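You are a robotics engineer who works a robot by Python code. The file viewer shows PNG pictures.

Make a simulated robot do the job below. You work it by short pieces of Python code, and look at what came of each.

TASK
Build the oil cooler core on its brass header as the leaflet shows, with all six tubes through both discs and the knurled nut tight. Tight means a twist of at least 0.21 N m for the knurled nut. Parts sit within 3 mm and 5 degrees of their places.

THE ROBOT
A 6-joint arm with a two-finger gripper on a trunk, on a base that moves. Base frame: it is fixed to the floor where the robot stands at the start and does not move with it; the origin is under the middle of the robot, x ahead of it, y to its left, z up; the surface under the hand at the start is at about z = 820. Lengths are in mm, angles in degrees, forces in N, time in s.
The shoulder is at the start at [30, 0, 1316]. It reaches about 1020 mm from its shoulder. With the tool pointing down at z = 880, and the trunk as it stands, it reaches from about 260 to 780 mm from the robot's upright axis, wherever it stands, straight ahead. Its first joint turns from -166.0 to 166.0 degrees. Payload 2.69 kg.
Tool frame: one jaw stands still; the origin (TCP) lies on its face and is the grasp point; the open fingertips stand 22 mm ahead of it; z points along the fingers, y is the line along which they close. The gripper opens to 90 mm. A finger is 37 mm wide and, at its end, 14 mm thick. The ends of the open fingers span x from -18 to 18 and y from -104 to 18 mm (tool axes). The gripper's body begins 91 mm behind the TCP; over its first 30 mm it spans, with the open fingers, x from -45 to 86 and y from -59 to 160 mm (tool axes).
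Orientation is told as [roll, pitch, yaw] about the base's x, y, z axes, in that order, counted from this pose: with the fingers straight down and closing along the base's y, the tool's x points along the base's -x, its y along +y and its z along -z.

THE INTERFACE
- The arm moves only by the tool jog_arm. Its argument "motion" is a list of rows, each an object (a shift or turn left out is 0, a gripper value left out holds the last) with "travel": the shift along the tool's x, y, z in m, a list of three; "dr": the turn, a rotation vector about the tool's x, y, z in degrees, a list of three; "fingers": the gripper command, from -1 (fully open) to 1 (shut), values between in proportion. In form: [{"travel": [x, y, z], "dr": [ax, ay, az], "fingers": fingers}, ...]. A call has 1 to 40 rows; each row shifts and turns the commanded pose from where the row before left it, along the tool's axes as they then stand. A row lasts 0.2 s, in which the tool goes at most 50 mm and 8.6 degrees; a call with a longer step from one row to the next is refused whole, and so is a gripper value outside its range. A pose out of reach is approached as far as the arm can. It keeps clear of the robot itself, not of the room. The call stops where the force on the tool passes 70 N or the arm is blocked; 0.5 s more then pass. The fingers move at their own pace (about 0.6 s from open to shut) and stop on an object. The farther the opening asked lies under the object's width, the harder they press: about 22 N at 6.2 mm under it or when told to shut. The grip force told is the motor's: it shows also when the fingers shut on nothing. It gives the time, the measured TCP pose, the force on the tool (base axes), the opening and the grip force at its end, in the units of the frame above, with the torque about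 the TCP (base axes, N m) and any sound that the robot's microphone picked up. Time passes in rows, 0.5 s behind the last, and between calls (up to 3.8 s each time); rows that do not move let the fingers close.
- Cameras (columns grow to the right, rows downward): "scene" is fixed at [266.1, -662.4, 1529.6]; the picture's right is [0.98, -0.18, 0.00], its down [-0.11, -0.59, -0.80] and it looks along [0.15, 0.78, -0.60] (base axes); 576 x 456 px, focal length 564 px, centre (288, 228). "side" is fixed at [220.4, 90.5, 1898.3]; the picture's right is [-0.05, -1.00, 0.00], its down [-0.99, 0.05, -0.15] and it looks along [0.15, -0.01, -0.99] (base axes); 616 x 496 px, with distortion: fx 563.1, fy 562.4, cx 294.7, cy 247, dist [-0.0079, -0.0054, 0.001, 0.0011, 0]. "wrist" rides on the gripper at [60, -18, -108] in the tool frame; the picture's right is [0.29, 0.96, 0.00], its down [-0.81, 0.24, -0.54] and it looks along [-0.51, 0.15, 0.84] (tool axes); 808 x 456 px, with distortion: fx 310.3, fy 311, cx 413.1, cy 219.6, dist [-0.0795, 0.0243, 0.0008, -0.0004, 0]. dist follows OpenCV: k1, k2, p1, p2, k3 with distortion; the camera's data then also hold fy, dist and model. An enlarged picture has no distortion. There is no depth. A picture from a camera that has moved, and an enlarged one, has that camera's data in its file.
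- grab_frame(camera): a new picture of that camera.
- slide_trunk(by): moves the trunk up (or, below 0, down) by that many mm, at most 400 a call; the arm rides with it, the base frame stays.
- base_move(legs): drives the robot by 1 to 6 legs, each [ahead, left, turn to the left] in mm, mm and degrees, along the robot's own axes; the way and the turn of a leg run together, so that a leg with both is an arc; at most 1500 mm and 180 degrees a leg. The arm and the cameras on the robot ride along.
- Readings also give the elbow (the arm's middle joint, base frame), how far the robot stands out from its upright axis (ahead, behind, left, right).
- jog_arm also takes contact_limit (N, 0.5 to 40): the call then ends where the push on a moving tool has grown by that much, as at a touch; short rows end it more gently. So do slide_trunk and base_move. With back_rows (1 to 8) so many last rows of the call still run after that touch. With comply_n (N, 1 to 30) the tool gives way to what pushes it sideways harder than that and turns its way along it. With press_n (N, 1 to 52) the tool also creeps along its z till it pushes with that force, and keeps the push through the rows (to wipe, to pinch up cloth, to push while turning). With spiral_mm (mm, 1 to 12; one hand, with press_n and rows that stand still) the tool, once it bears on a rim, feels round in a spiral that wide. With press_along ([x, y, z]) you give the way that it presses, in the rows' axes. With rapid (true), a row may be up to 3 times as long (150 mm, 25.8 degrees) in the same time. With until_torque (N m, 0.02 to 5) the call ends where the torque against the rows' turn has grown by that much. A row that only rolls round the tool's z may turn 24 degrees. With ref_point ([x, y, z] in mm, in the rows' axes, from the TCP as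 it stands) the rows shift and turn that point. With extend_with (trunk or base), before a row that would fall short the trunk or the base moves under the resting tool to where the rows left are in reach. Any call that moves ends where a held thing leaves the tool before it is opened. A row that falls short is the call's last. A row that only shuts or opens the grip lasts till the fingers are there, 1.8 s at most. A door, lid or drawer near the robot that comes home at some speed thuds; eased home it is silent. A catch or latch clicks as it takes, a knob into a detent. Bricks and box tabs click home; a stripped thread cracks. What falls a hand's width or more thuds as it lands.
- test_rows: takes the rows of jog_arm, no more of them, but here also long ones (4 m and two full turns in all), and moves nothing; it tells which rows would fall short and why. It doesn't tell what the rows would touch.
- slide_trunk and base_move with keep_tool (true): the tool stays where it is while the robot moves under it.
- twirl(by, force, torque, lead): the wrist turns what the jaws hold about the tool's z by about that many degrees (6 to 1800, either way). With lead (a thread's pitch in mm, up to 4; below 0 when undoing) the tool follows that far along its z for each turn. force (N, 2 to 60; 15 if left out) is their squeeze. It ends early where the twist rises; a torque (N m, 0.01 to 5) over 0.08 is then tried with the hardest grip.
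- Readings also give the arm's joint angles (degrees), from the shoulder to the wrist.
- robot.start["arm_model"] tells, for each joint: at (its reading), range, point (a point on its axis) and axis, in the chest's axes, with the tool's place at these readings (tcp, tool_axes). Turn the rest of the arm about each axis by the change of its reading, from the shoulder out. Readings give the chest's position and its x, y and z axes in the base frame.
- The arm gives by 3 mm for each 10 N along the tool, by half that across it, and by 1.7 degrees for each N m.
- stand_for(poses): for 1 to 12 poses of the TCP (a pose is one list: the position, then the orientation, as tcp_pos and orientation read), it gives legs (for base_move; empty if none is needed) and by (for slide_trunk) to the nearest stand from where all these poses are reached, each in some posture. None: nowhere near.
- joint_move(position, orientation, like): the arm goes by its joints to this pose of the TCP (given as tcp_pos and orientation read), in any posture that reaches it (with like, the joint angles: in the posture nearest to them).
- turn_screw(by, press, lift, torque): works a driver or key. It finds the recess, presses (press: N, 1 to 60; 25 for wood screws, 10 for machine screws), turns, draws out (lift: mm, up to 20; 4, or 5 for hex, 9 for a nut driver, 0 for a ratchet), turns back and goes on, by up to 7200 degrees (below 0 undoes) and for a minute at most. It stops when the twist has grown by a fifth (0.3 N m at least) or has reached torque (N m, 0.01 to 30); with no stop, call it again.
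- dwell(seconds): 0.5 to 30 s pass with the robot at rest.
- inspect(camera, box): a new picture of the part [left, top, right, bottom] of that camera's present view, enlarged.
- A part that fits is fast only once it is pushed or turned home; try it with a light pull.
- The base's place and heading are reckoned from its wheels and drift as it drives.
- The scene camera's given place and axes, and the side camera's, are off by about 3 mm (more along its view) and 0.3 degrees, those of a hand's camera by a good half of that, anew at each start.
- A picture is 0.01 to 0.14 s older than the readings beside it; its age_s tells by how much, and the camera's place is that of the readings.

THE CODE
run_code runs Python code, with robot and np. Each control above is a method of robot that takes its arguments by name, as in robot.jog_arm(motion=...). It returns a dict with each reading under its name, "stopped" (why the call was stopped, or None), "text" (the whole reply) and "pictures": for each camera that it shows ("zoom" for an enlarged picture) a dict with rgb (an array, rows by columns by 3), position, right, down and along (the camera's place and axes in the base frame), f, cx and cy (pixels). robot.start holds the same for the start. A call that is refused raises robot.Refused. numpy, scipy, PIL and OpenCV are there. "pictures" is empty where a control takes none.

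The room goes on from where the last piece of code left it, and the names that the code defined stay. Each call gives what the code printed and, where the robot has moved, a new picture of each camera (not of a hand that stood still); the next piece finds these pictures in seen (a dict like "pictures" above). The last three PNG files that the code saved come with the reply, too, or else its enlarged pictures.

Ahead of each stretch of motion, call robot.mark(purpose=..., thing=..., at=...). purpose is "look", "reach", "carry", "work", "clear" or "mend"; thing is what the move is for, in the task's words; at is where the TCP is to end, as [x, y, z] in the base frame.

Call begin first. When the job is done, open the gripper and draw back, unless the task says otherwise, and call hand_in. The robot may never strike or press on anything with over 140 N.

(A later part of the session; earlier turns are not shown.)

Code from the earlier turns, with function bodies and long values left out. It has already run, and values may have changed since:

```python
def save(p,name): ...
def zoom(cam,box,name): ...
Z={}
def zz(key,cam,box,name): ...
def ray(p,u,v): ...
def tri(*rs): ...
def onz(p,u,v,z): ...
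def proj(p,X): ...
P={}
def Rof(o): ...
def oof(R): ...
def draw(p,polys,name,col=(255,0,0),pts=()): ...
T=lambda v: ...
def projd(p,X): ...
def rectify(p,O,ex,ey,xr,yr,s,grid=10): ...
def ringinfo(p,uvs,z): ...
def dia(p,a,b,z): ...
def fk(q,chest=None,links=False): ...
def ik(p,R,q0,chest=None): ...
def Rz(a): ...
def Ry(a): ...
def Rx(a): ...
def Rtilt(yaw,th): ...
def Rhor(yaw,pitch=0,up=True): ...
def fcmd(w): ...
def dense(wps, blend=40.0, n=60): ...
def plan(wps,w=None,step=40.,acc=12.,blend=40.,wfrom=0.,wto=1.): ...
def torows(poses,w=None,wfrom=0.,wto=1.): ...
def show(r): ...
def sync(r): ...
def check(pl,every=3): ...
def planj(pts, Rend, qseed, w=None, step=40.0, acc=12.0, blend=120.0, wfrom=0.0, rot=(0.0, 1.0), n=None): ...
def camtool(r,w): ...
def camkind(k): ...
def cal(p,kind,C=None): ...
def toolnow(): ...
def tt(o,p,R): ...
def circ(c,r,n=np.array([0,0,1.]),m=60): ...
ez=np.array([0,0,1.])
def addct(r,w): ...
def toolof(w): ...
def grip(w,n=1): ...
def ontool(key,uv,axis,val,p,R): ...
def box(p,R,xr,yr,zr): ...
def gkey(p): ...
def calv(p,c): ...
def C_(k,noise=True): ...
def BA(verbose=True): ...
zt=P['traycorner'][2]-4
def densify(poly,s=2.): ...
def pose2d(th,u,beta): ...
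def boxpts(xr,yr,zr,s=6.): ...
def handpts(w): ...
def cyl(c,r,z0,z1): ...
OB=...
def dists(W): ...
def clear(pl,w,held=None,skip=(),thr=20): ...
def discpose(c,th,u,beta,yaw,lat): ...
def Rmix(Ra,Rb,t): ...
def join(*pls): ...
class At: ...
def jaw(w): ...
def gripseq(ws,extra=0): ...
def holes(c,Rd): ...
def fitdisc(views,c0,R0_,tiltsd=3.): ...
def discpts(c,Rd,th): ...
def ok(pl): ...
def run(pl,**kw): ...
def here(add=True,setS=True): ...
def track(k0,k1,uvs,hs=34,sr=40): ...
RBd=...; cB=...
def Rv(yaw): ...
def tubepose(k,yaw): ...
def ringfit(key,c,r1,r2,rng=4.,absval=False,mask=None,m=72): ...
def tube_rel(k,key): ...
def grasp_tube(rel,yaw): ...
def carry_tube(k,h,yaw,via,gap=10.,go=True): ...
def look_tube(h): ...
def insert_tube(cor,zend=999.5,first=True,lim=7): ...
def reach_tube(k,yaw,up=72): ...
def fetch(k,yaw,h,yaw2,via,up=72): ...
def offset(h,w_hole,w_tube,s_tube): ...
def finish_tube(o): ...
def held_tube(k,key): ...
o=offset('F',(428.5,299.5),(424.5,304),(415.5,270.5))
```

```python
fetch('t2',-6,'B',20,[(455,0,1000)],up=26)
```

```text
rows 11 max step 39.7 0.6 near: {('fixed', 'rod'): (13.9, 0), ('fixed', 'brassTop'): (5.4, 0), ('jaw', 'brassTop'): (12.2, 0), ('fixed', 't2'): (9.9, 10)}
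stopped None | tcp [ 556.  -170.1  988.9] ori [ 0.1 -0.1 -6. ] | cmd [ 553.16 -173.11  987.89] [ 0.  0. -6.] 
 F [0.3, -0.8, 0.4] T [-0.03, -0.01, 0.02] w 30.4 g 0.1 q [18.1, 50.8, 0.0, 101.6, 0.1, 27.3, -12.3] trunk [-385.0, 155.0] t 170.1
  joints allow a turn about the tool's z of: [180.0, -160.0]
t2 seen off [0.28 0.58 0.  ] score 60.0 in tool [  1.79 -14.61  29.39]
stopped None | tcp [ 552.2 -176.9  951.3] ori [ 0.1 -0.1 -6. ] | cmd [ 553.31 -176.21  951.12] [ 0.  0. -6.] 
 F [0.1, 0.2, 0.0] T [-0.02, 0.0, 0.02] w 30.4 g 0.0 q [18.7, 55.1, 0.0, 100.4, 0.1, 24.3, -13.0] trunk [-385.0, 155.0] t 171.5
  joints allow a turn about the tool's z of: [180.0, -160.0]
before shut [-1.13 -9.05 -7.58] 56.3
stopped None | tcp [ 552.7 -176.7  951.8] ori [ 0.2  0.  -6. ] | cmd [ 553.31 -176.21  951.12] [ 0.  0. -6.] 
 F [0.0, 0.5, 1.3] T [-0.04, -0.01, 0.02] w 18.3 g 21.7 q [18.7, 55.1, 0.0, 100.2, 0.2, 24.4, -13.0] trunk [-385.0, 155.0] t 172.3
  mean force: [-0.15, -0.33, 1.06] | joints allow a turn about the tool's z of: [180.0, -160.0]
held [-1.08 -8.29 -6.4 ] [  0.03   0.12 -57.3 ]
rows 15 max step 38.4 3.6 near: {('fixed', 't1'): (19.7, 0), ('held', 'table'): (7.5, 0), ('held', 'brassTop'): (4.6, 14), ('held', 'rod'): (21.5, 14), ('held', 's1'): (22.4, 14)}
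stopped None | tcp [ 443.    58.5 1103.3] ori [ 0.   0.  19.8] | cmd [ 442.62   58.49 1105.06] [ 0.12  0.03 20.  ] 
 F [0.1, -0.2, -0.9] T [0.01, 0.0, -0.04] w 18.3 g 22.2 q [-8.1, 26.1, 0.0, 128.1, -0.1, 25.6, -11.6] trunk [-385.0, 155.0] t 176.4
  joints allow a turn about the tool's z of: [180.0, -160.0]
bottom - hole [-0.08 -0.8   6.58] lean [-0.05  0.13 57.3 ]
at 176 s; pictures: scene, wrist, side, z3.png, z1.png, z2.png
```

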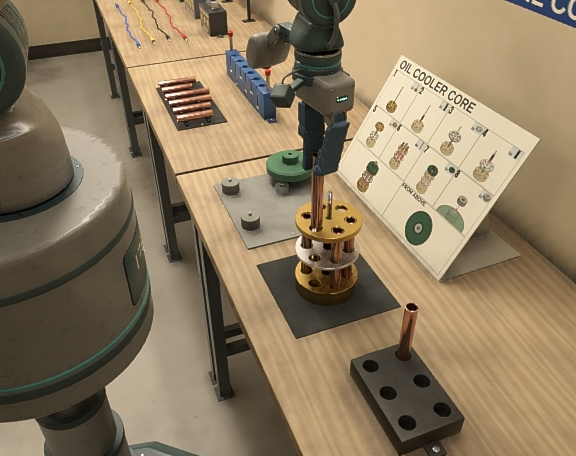

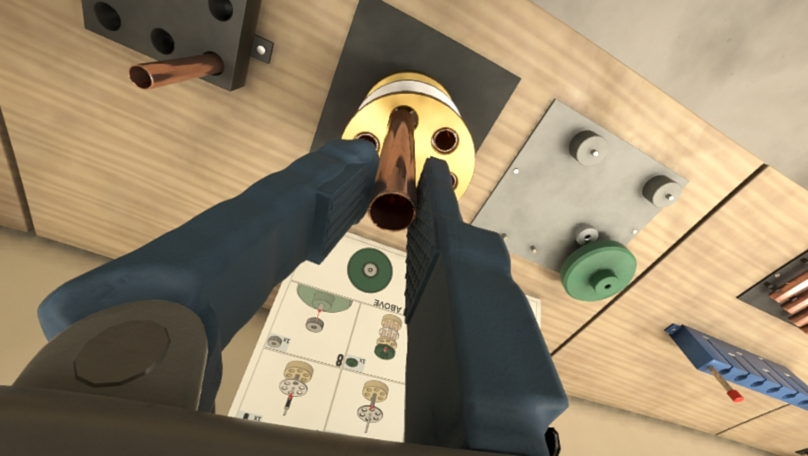

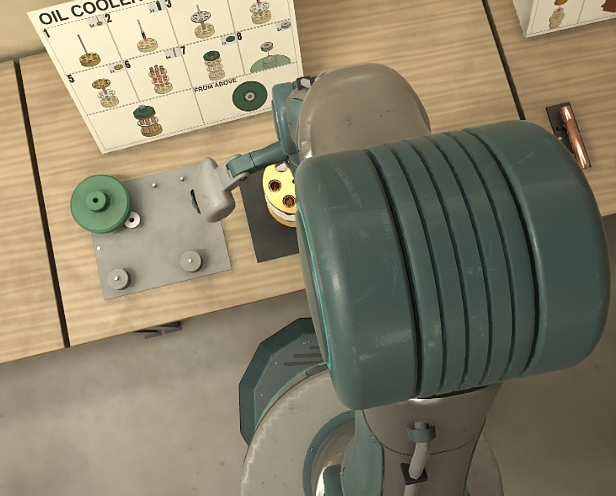

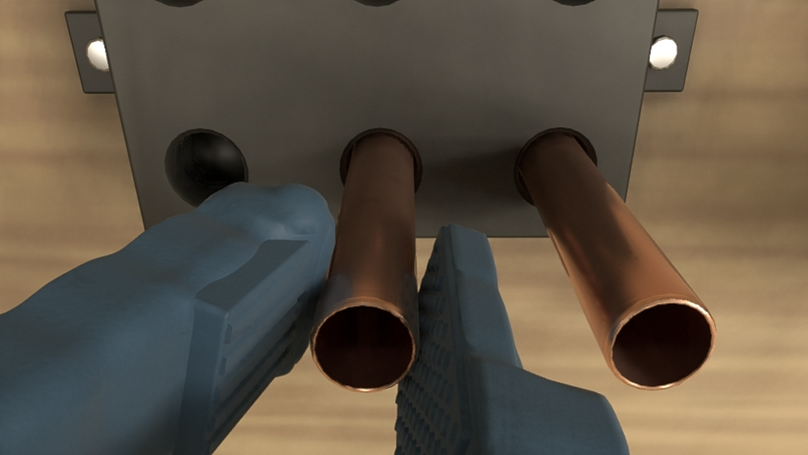

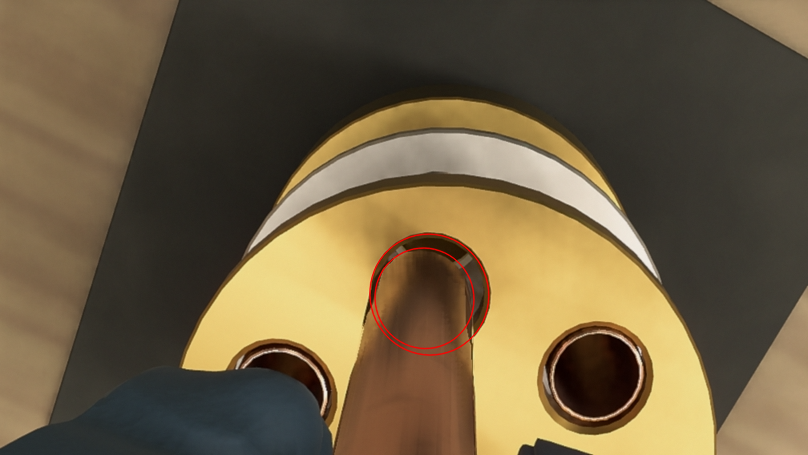

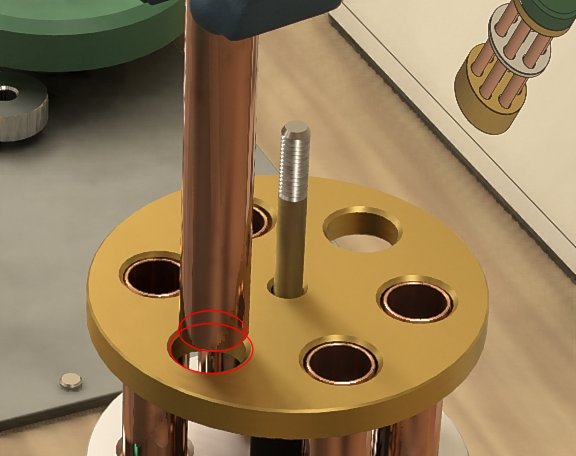

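```python
o=offset('B',(431.5,295),(420.5,298),(216,332.5))
if np.linalg.norm(o[:2])<3: print(finish_tube(o*0.9))
```

```text
cam shift [ 0.43  0.54 -0.  ] bottom - hole [ 0.55 -2.24  6.75] [0.22 0.22] in tool [ -0.2   -9.3  122.78] [  0.06  -8.56 122.7 ]
stopped None | tcp [ 440.9   60.7 1000.3] ori [-0.1  0.1 19.8] | cmd [441.96  60.   999.5 ] [-0.03  0.02 19.79] 
 F [-0.6, -0.7, 0.4] T [-0.08, -0.01, -0.03] w 18.3 g 21.8 q [-8.5, 40.8, 0.0, 127.0, -0.8, 12.0, -10.5] trunk [-385.0, 155.0] t 181.6
  mean force: [-0.21, -1.19, -0.62] | joints allow a turn about the tool's z of: [180.0, -160.0]
[ 441.67   60.8  1000.77] [-0.11  0.1  19.72]
stopped None | tcp [ 440.8   60.4 1000.2] ori [-0.2  0.1 19.8] | cmd [ 441.67   60.8  1000.77] [-0.11  0.1  19.72] 
 F [-0.3, 0.1, -0.4] T [-0.02, 0.0, 0.0] w 24.2 g 0.0 q [-8.5, 40.8, 0.0, 127.0, -0.9, 12.1, -10.5] trunk [-385.0, 155.0] t 182.4
  mean force: [0.0, -0.59, -0.21] | joints allow a turn about the tool's z of: [180.0, -160.0]
True
at 182 s; pictures: scene, wrist, side, z1.png, z2.png
```

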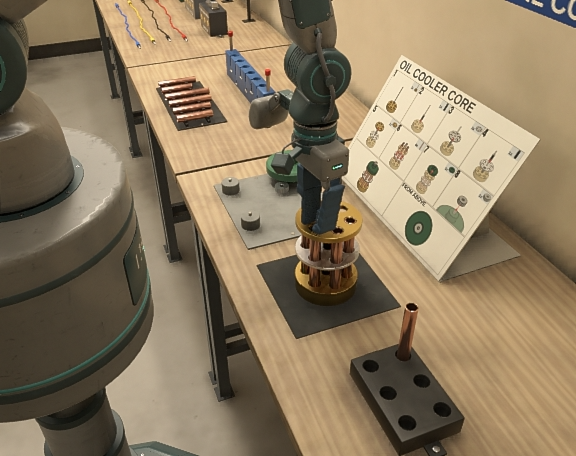

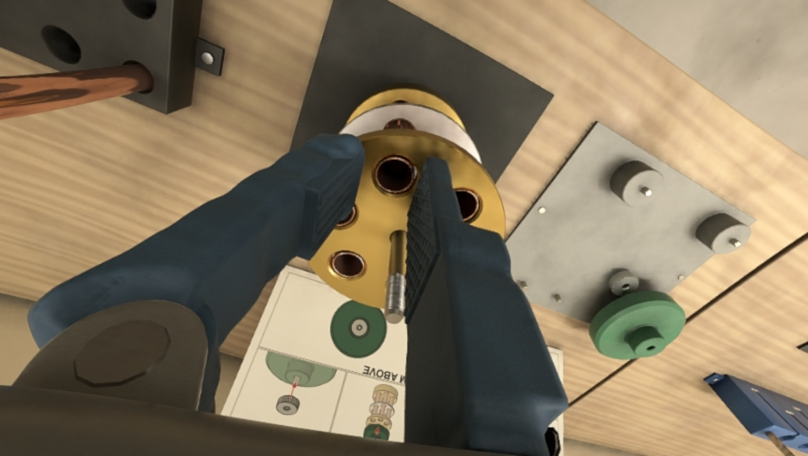

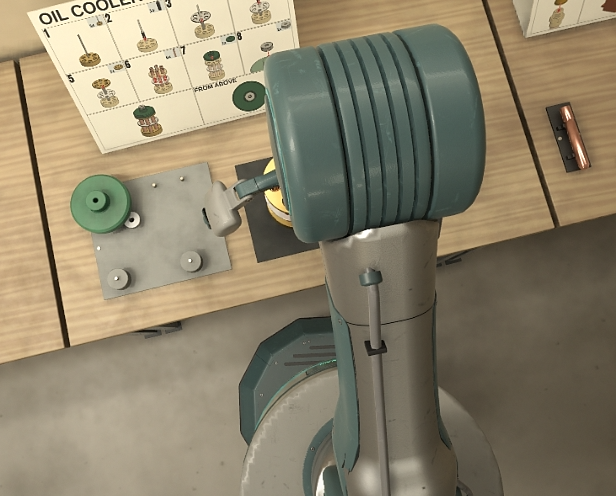

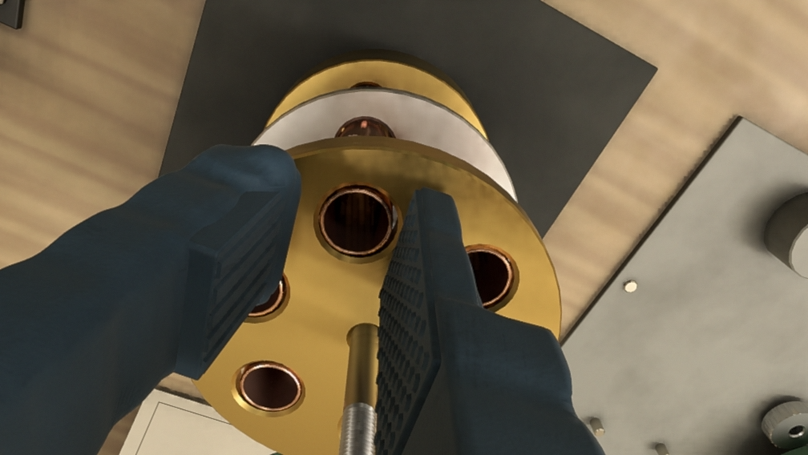

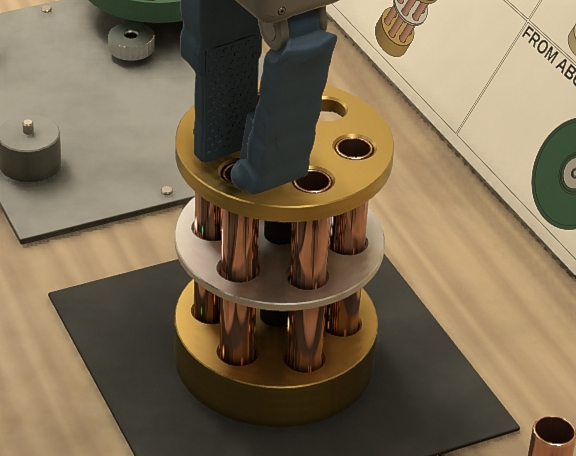

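```python
fetch('t1',5,'E',30,[(520,60,1000)],up=60)
```

```text
rows 11 max step 39.4 2.8 near: {('fixed', 'rod'): (12.5, 2), ('fixed', 'brassTop'): (7.5, 0), ('jaw', 'brassTop'): (13.9, 0), ('fixed', 't1'): (9.9, 10)}
stopped None | tcp [ 541.4 -118.9  988.4] ori [ 0.3 -0.3  5.3] | cmd [ 540.54 -121.93  987.91] [0. 0. 5.] 
 F [-0.4, 0.1, 0.0] T [0.01, 0.0, 0.0] w 30.1 g 0.0 q [13.4, 48.8, 0.0, 107.1, 0.9, 23.8, -19.5] trunk [-385.0, 155.0] t 185.7
  joints allow a turn about the tool's z of: [190.0, -150.0]
t1 seen off [-0.4   0.72  0.  ] score 60.0 in tool [  0.79 -14.71  29.35]
stopped None | tcp [ 541.7 -126.   950.6] ori [0.  0.3 4.8] | cmd [ 540.89 -125.06  950.9 ] [0. 0. 5.] 
 F [0.4, -0.3, -0.2] T [-0.01, 0.01, 0.0] w 30.1 g 0.0 q [13.8, 53.6, 0.0, 104.9, -0.3, 21.6, -18.3] trunk [-385.0, 155.0] t 187.2
  joints allow a turn about the tool's z of: [190.0, -150.0]
before shut [ 0.21 -8.95 -7.43] 54.7
stopped None | tcp [ 541.9 -125.6  950.2] ori [0.  0.4 4.8] | cmd [ 540.89 -125.06  950.9 ] [0. 0. 5.] 
 F [0.1, 0.8, 0.2] T [0.02, 0.0, 0.0] w 18.4 g 21.5 q [13.8, 53.7, 0.0, 104.8, -0.3, 21.7, -18.3] trunk [-385.0, 155.0] t 187.9
  mean force: [0.12, 0.26, 0.07] | joints allow a turn about the tool's z of: [190.0, -150.0]
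held [ 0.11 -8.24 -7.29] [  0.38  -0.03 -57.3 ]
rows 15 max step 36.4 3.5 near: {('held', 'table'): (7.0, 0), ('held', 'brassTop'): (5.0, 14), ('held', 'rod'): (23.4, 13)}
stopped None | tcp [ 494.9  104.1 1103.1] ori [-0.2  0.2 29.8] | cmd [ 496.72  105.58 1104.52] [-0.03  0.38 30.  ] 
 F [0.6, -1.1, -1.0] T [0.04, 0.02, 0.02] w 18.2 g 21.0 q [-12.7, 31.2, 0.0, 117.3, -0.3, 31.4, -16.9] trunk [-385.0, 155.0] t 192.0
  joints allow a turn about the tool's z of: [190.0, -150.0]
bottom - hole [-1.13 -1.32  6.59] lean [-0.21 -0.03 57.3 ]
at 192 s; pictures: scene, wrist, side, z3.png, z1.png, z2.png
```

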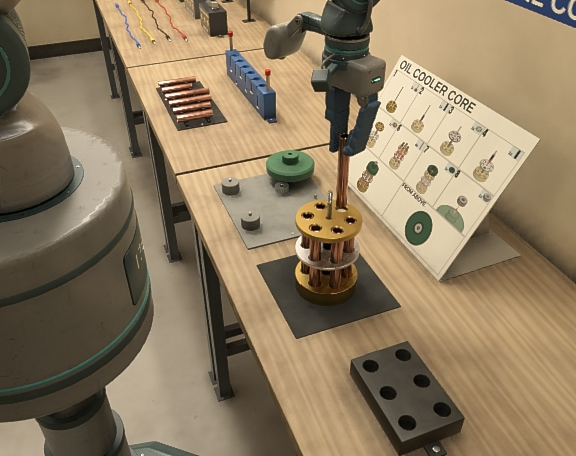

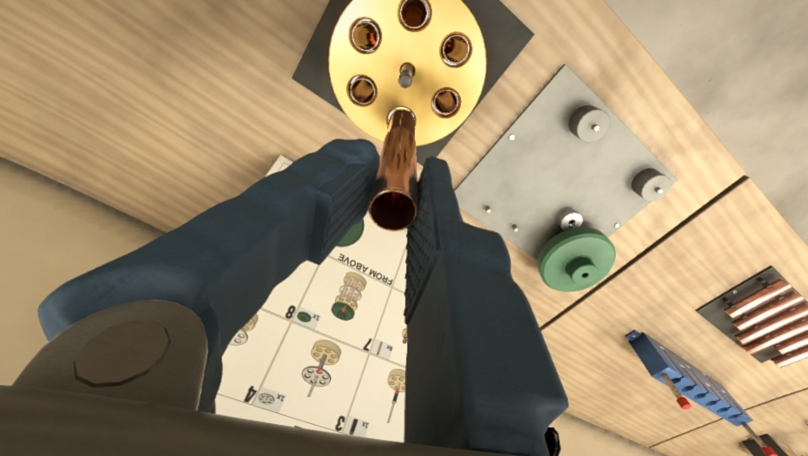

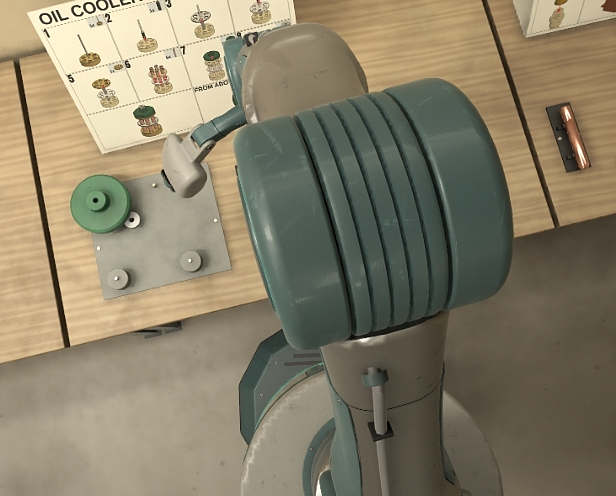

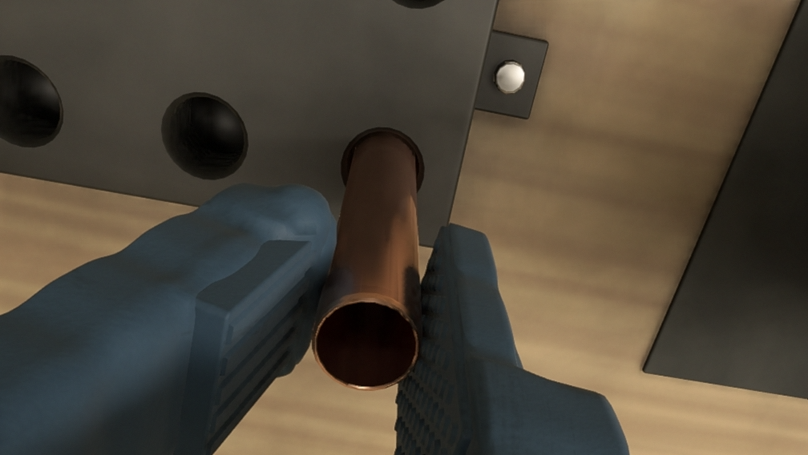

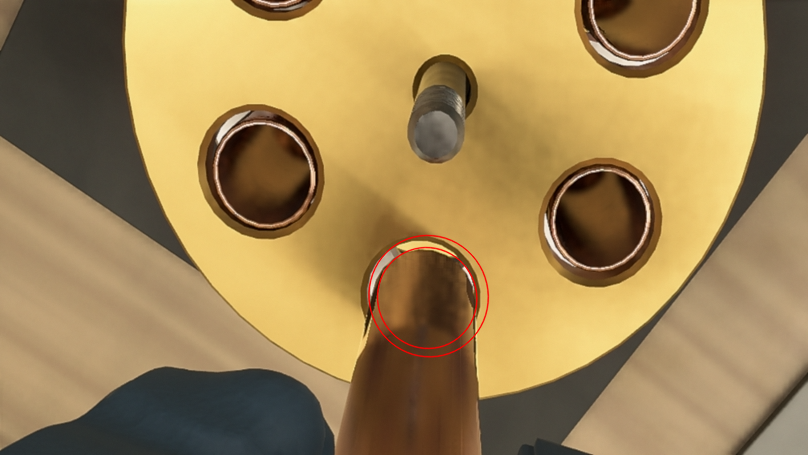

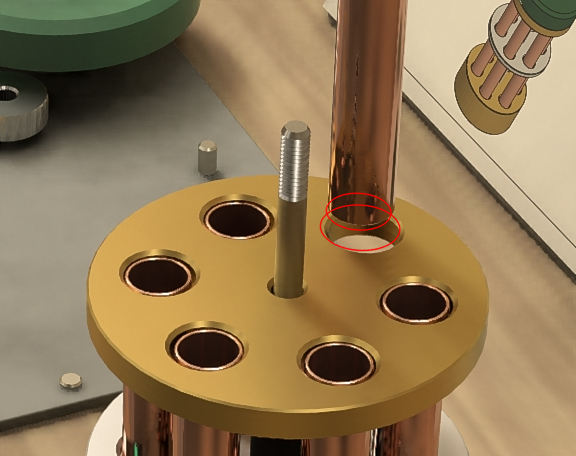

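```python
Z['w_cov4']=robot.inspect(camera='wrist',box=[510,190,650,300])['pictures']['zoom']
o=offset('E',(420.5,298),(424,301),(357.5,207))
if np.linalg.norm(o[:2])<3: print(finish_tube(o-0.4*np.array([-.8,.9,0])))
```

```text
cam shift [-0.41 -1.25 -0.  ] bottom - hole [-1.27 -0.4   7.36] [0.14 0.14] in tool [ -0.02  -8.66 121.03] [  0.46  -8.17 121.81]
stopped None | tcp [496.6 105.6 999.1] ori [-0.2  0.2 29.7] | cmd [496.12 104.97 999.5 ] [-0.11  0.18 29.85] 
 F [0.0, 0.0, -0.8] T [-0.01, 0.02, -0.04] w 18.2 g 21.9 q [-12.8, 44.3, 0.0, 116.2, -0.5, 19.5, -16.5] trunk [-385.0, 155.0] t 197.2
  mean force: [0.3, -0.02, -0.56] | joints allow a turn about the tool's z of: [190.0, -150.0]
[496.1  105.25 998.79] [-0.15  0.16 29.76]
stopped None | tcp [496.4 105.6 999. ] ori [-0.1  0.4 30.2] | cmd [496.1  105.25 998.79] [-0.15  0.16 29.76] 
 F [-0.3, 0.0, -0.4] T [-0.01, -0.04, 0.01] w 23.9 g 0.0 q [-12.8, 44.3, 0.0, 116.1, -0.6, 19.6, -16.8] trunk [-385.0, 155.0] t 198.0
  mean force: [-0.12, -0.16, -0.36] | joints allow a turn about the tool's z of: [190.0, -150.0]
True
at 198 s; pictures: scene, wrist, side, z1.png, z2.png
```

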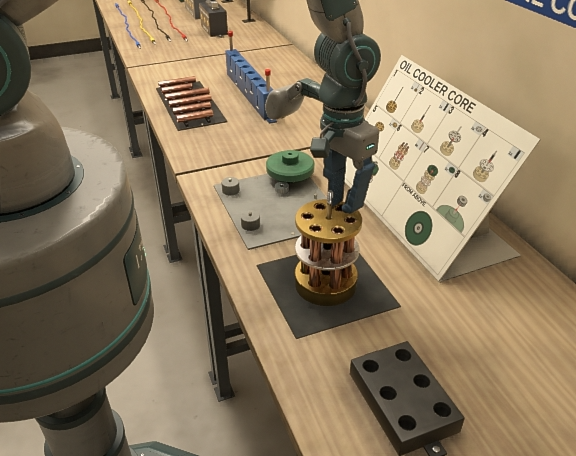

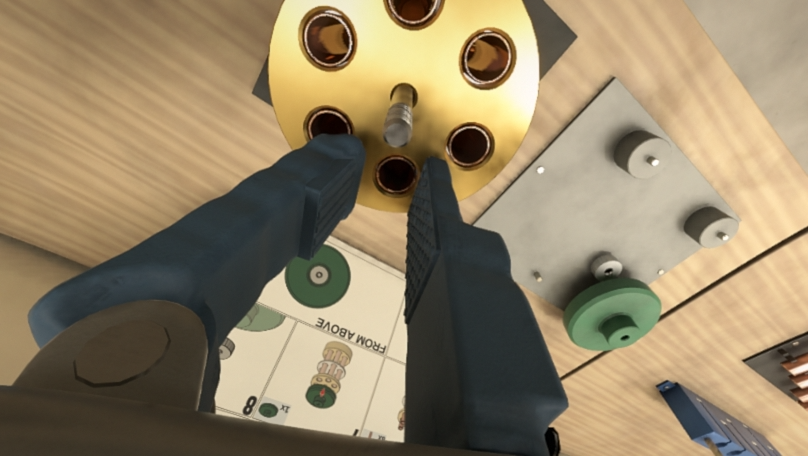

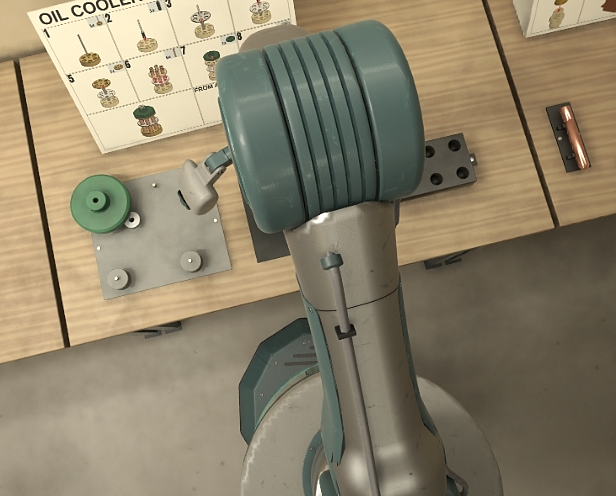

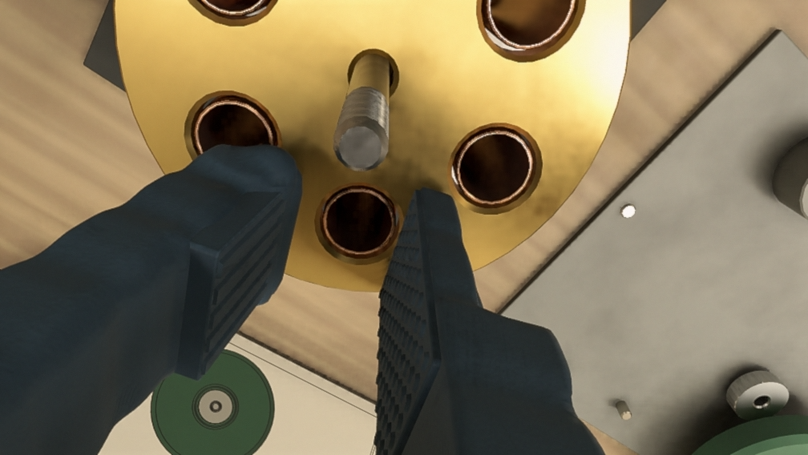

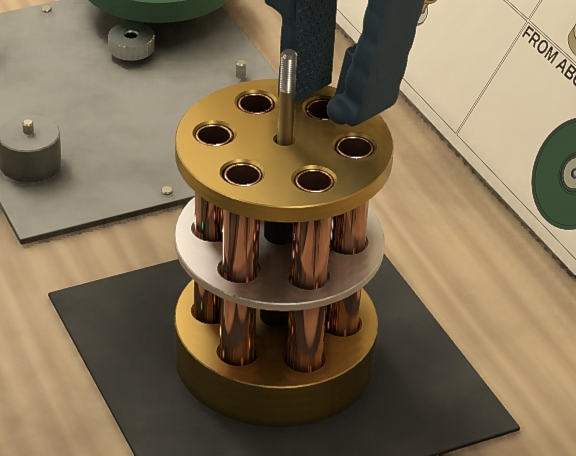

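```python
p,R=here();Rc_=Rv(40)
tgC=P['cover']-Rc_@np.array([0,-19,3.5]);pre=tgC+Rc_[:,1]*6+ez*28
pl=plan([(p+ez*22+np.array([4,8,0]),R,12),(pre+ez*40,Rc_,35),(pre,Rc_)],w=52,step=42,acc=10,wfrom=.4)
clear(pl,40,thr=20)
robot.mark(purpose='reach',thing='green cover',at=tgC.tolist())
r=run(pl)
p,R=here(setS=False);print(p-pre,oof(R))
zz('wc','wrist',[230,20,560,300],'z1.png')
draw(C_('wc',False),[circ(P['cover']-ez*h,r_) for h,r_ in((0,5.5),(0,18),(20,20.5),(20,52),(23.5,55.5))]+[circ(P['nut'],15)],'z1.png')
zz('scene_c','scene',[281,185,377,261],'z2.png');zz('side_c','side',[245,140,347,223],'z3.png')
```

```text
rows 14 max step 38.8 1.1 near: {('fixed', 'brassTop'): (6.1, 0), ('jaw', 'brassTop'): (12.1, 0), ('fixed', 'boss'): (12.0, 13), ('jaw', 'boss'): (16.7, 13)}
stopped None | tcp [461.3 459.5 921.6] ori [ 0.1  0.1 39.5] | cmd [460.77 460.07 922.82] [ 0.  0. 40.] 
 F [-0.3, 0.7, 0.7] T [-0.02, -0.03, 0.02] w 52.0 g 0.1 q [-46.9, 64.9, 0.0, 81.3, 0.0, 33.6, 7.2] trunk [-385.0, 155.0] t 201.4
  joints allow a turn about the tool's z of: [160.0, -180.0]
[ 0.47 -0.74 -1.07] [-0.03  0.09 39.56]
at 201 s; pictures: scene, wrist, side, z1.png, z2.png, z3.png
```

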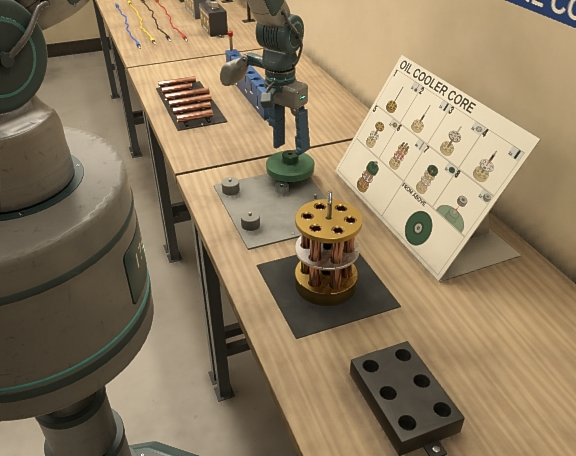

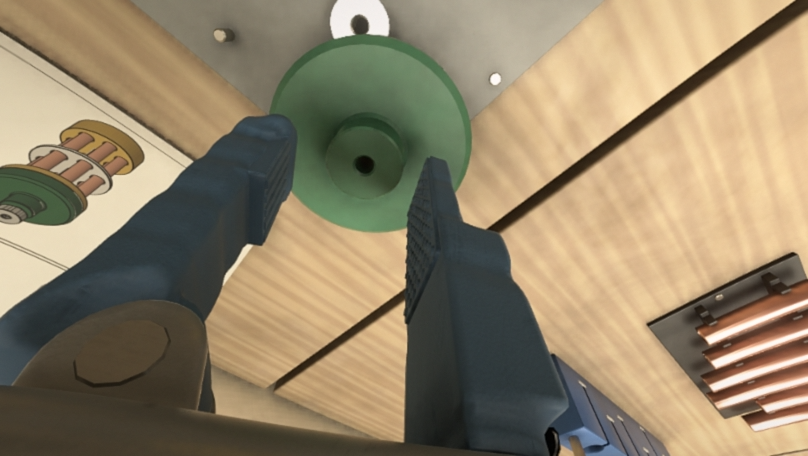

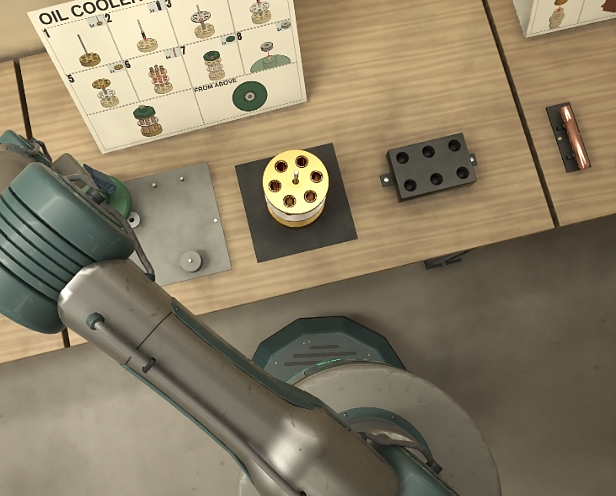

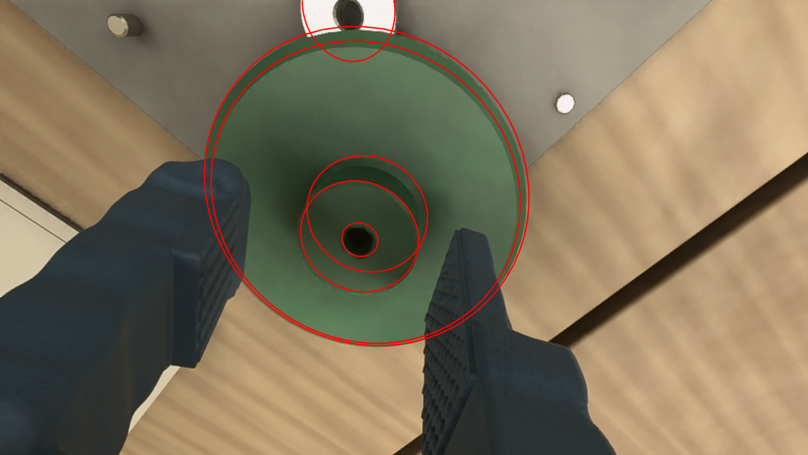

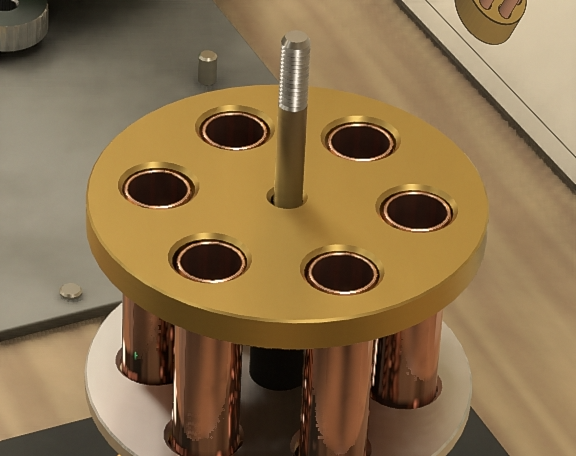

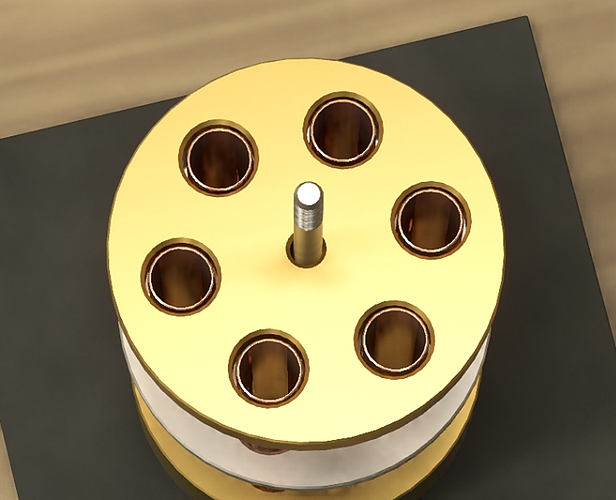

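```python
pc,Rc=toolof(Z['wc']);rel=Rc.T@(onz(C_('wc',False),359.5,240.5,P['cover'][2])-pc);print(rel)
p,R=here();c=p+R@rel
tg=c-Rc_@np.array([0,-19,3.8])
r=run(plan([(tg+Rc_[:,1]*2.5+ez*8,Rc_,6),(tg,Rc_)],step=5,acc=3),contact_limit=5)
p,R=here();print(R.T@(c-p))
zz('wc2','wrist',[250,80,520,300],'z1.png');zz('scene_c2','scene',[243,115,339,200],'z2.png')
pc,Rc=toolof(Z['wc2']);c2,sc=ringfit('wc2',c,5.3,3.8);rel=Rc.T@(c2-pc);print(rel,sc)
if -21<rel[1]<-17 and abs(rel[0])<3 and rel[2]<6.5:
    r=run(gripseq([0]))
    zz('wc3','wrist',[250,80,520,300],'z1.png');zz('scene_c2','scene',[243,115,339,200],'z2.png')
```

```text
[ -0.76 -23.9   30.6 ]
stopped None | tcp [464.1 457.4 895.5] ori [-0.1  0.2 40.1] | cmd [464.82 455.91 894.96] [ 0.  0. 40.] 
 F [0.7, 0.0, -0.9] T [0.0, -0.01, -0.01] w 52.0 g 0.1 q [-46.4, 68.1, 0.0, 79.2, 0.0, 32.6, 6.3] trunk [-385.0, 155.0] t 203.3
  joints allow a turn about the tool's z of: [160.0, -180.0]
[  0.67 -19.68   4.34]
[  1.07 -19.96   4.32] 32.48303525351301
stopped None | tcp [464.3 457.2 895.2] ori [-0.1 -0.3 40.1] | cmd [464.87 456.85 895.48] [-0.05  0.21 40.12] 
 F [0.8, -1.4, 1.7] T [0.05, 0.05, 0.0] w 37.7 g 22.4 q [-46.5, 68.0, 0.0, 79.5, -0.2, 32.0, 6.5] trunk [-385.0, 155.0] t 204.3
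  mean force: [0.23, -0.53, 0.53] | joints allow a turn about the tool's z of: [160.0, -180.0]
at 204 s; pictures: scene, wrist, side, z1.png, z2.png
```

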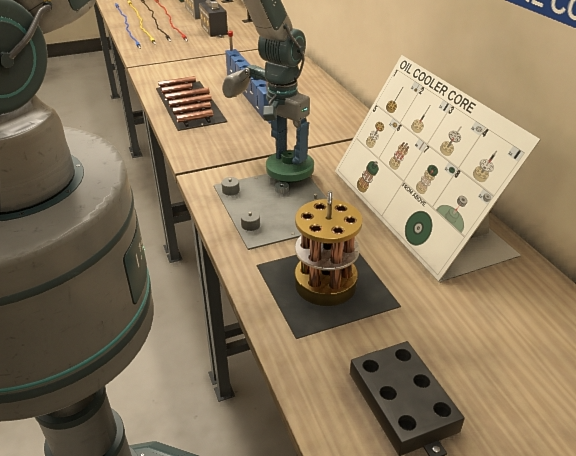

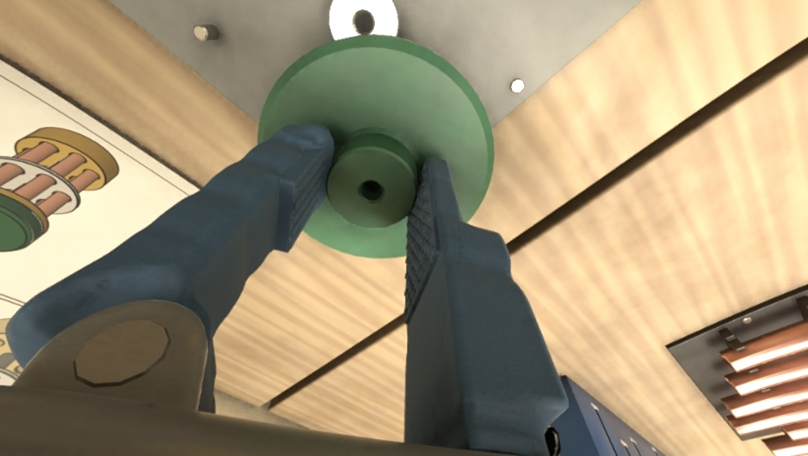

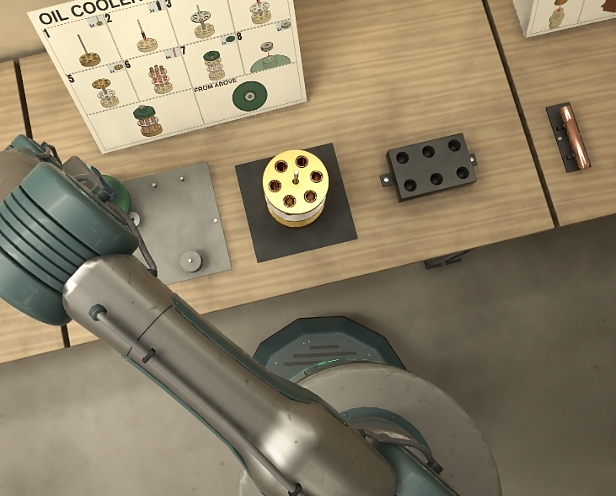

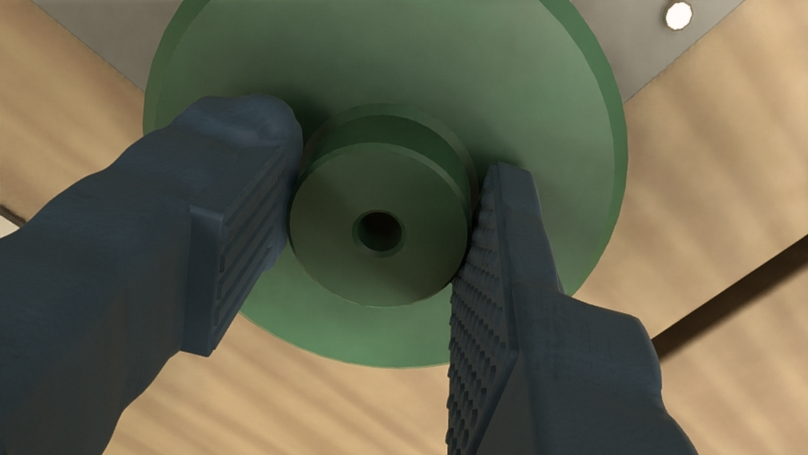

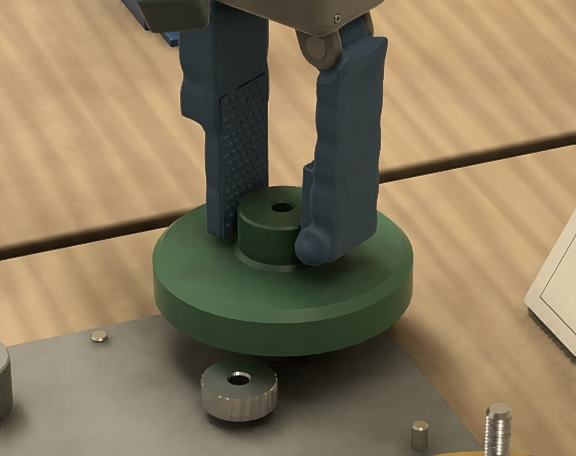

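```python
pc,Rc=toolof(Z['wc3']);rel=Rc.T@(onz(C_('wc3',False),378.5,233,P['cover'][2])-pc);print(rel)
p,R=here();H={'top':rel,'ax':R.T@ez};H['bot']=rel-H['ax']*40.3
R2=Rz(-14)@R;ROD=np.array([472.75,73.6,1027.4])
tg=ROD+ez*9-R2@H['bot']
robot.mark(purpose='carry',thing='green cover',at=(tg-ez*62).tolist())
r=run(torows([(p+ez*d,R) for d in(2,5,8,11,13,13,13,13)]))
zz('wc4','wrist',[250,80,520,300],'z3.png')
tr=track('wc3','wc4',[(378.5,233)],hs=70,sr=30)[0];print(tr)
if not r['stopped'] and np.hypot(tr[0]-378.5,tr[1]-233)<6:
    OB.pop('cover');OB.pop('boss');OB['pedC']=cyl(P['cover'],20,zt,851);OB['pinC']=cyl(P['cover'],3.5,zt,860)
    p,R=here()
    pl=plan([(p+ez*50+np.array([0,-15,0]),R,30),(tg+np.array([0,110,22.]),Rmix(R,R2,.8),50),(tg,R2)],step=30,acc=5)
    held=np.concatenate([circ(H['bot']+H['ax']*h,r_,m=40) for h in(0,20) for r_ in(55.5,45,35,25,15,8)])
    clear(pl,38,held)
    r=run(pl)
    p,R=here(setS=False);print(p+R@H['bot']-ROD,R@H['ax']*57.3)
    zz('wc5','wrist',[250,80,520,300],'z1.png')
    zz('scene_c5','scene',[283,135,379,215],'z2.png')
    zz('side_c5','side',[245,120,347,203],'z3.png')
```

```text
[  0.02 -18.21   4.14]
stopped None | tcp [464.4 456.7 907.8] ori [ 0.  -0.2 40.1] | cmd [464.13 456.58 908.33] [-0.06 -0.27 40.05] 
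 F [0.0, 0.7, -2.3] T [0.01, 0.03, 0.01] w 37.7 g 21.9 q [-46.5, 66.5, 0.0, 80.5, -0.1, 32.6, 6.4] trunk [-385.0, 155.0] t 206.0
  mean force: [-0.15, -0.04, -2.66] | joints allow a turn about the tool's z of: [160.0, -180.0]
(378.5, 233)
rows 20 max step 29.7 1.2 near: {('held', 'pedC'): (13.9, 0), ('held', 'pinC'): (5.9, 0), ('held', 'rod'): (9.6, 19)}
stopped None | tcp [ 465.4   90.2 1081.7] ori [ 0.1 -0.2 26.6] | cmd [ 464.76   89.96 1080.82] [-0.06 -0.27 26.05] 
 F [0.0, -0.5, -2.7] T [0.05, 0.02, -0.01] w 37.7 g 21.9 q [-11.6, 31.1, 0.0, 123.4, 0.4, 25.1, -15.3] trunk [-385.0, 155.0] t 210.5
  joints allow a turn about the tool's z of: [180.0, -150.0]
[ 1.53  0.71 10.34] [ 0.13 -0.13 57.3 ]
at 210 s; pictures: scene, wrist, side, z1.png, z2.png, z3.png
```

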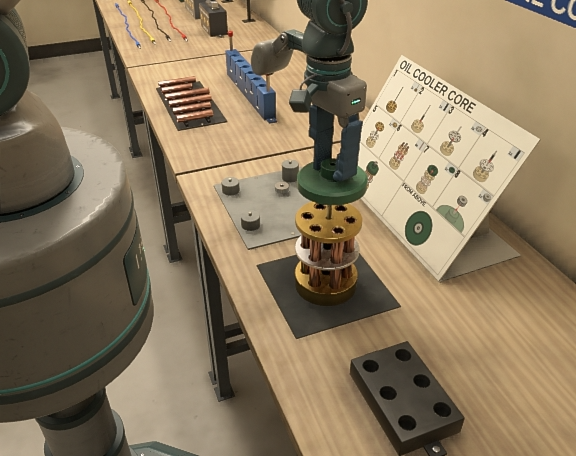

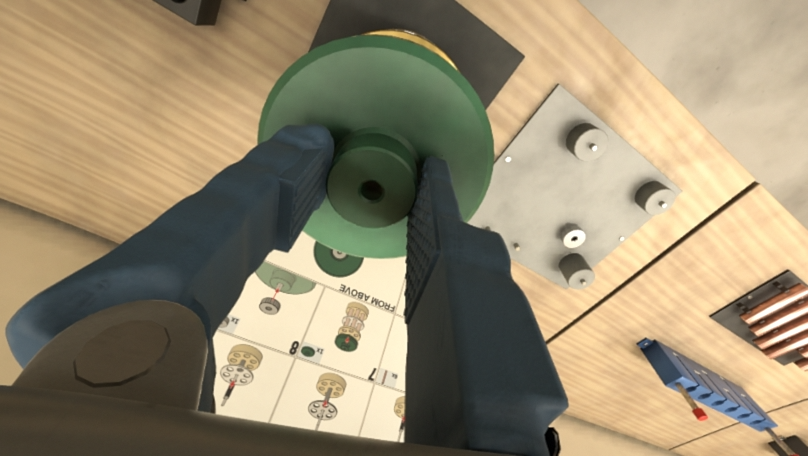

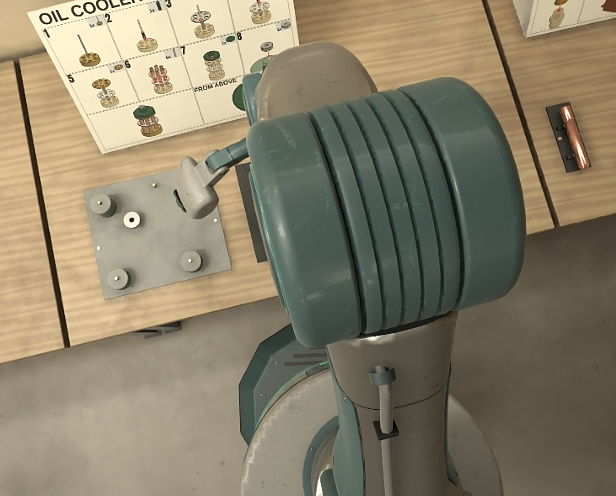

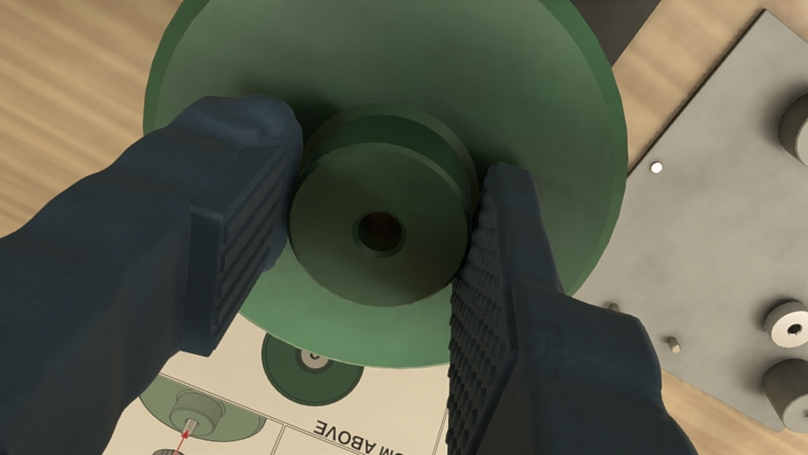

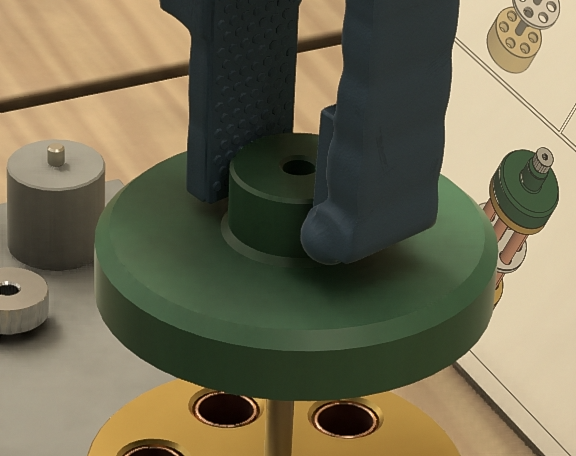

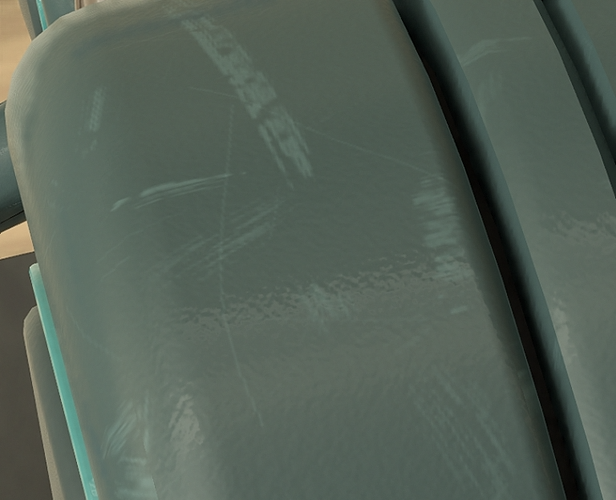

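```python
zz('wc6','wrist',[300,0,540,135],'z1.png')
zz('wc7','wrist',[490,70,700,300],'z2.png')
pc,Rc=toolof(Z['wc6'])
X,e=tri(ray(C_('wc5',False),378.5,233),ray(C_('scene_c5'),298,166));print('tri',X-ROD,e,'kin',p+R@H['top']-ROD,'cam',pc+Rc@H['top']-ROD)
print('scene at kin z',onz(C_('scene_c5'),298,166,(p+R@H['top'])[2])-ROD)
cB,RBd=fitdisc({'side_c':[(343,129.5),(218.5,158),(431,220),(394.5,339.5),(269,368),(181,276.5)],'scene_c':[(361,137.5),(418.5,207.5),(343.5,269.5),(210.5,257.5),(159,186),(234.5,126.5)]},cB,RBd)
draw(C_('wc6',False),[circ(cB-ez*.7,55.5),circ(pc+Rc@H['top']-ez*23,55.5)],'z1.png')
draw(C_('wc7',False),[circ(P[k],3) for k in('screwL','screwR')]+[circ(P['nut'],15)],'z2.png')
zz('side_nut','side',[85,178,180,258],'z3.png')
```

```text
tri [ 2.33  1.   50.26] [0.3442050930564172, 0.3442050930563147] kin [ 1.62  0.62 50.64] cam [ 2.31  0.86 51.06]
scene at kin z [ 1.78  0.12 50.64]
disc [472.54  73.98 974.58] xyz angles [  0.34  -0.05 -19.41] rms 0.56
at 210 s; pictures: z1.png, z2.png, z3.png
```

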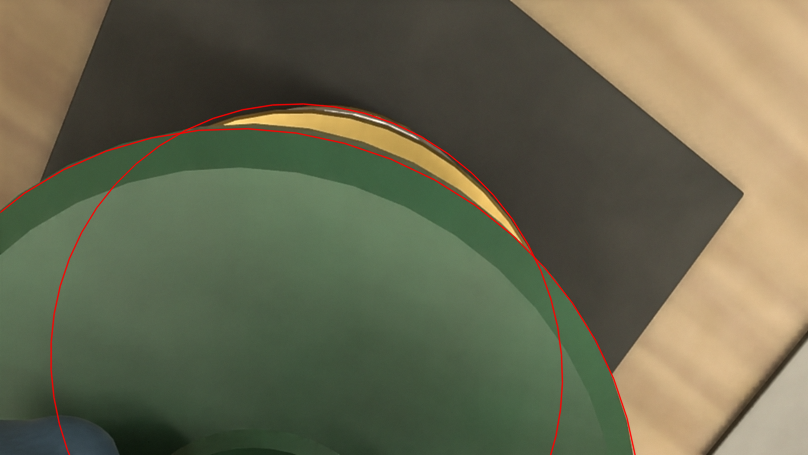

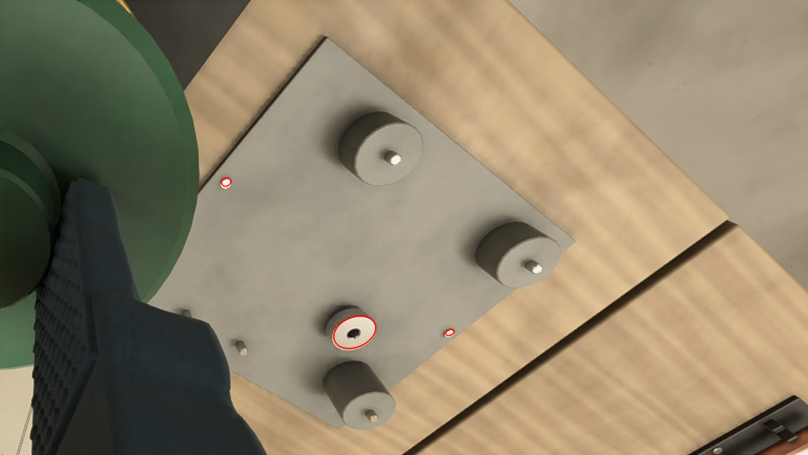

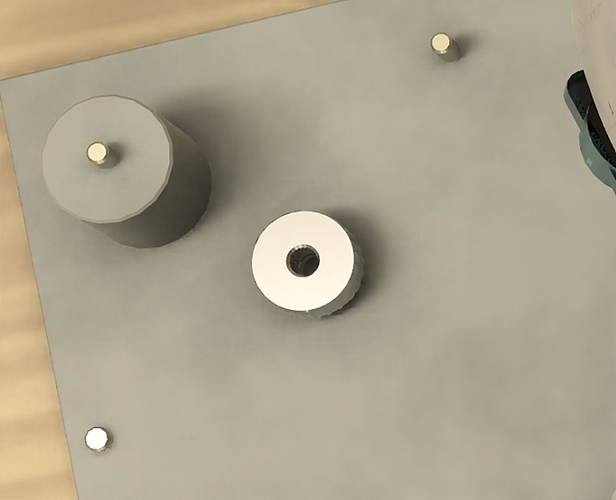

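```python
Z['scene_nut']=robot.inspect(camera='scene',box=[235,145,331,221])['pictures']['zoom']
p,R=here();cor=np.array([-1.7,-0.5,0])
ds=[3,7,10,13,16,19,22,26,32,40,48,55,59,61,62.5,64,65,66]
r=run(torows([(p+cor-ez*x,R) for x in ds]+[(p+cor-ez*ds[-1],R)]*2),contact_limit=7)
p,R=here(setS=False);print(p+R@H['top']-ROD,R@H['ax']*57.3)
zz('wc8','wrist',[250,80,520,300],'z1.png')
zz('scene_c8','scene',[281,170,377,256],'z2.png')
```

```text
stopped stopped in row 17: the force on the tool changed by as much as was asked; the commanded pose now lies on the row's line, as far along as the tool got | tcp [ 464.1   90.1 1019.8] ori [ 0.2 -0.3 26.6] | cmd [ 464.1   90.1 1019.8] [ 0.2 -0.3 26.6] 
 F [0.7, 0.4, -1.1] T [0.07, -0.01, 0.01] w 37.1 g 21.5 q [-11.5, 39.4, 0.0, 123.1, 0.8, 17.1, -15.8] trunk [-385.0, 155.0] t 214.7
  joints allow a turn about the tool's z of: [190.0, -160.0] | stopped in row 17: the force on the tool changed by as much as was asked; the commanded pose now lies on the row's line, as far along as the tool got
[ -0.12  -0.49 -12.15] [ 0.1  -0.26 57.3 ]
at 215 s; pictures: scene, wrist, side, z1.png, z2.png
```

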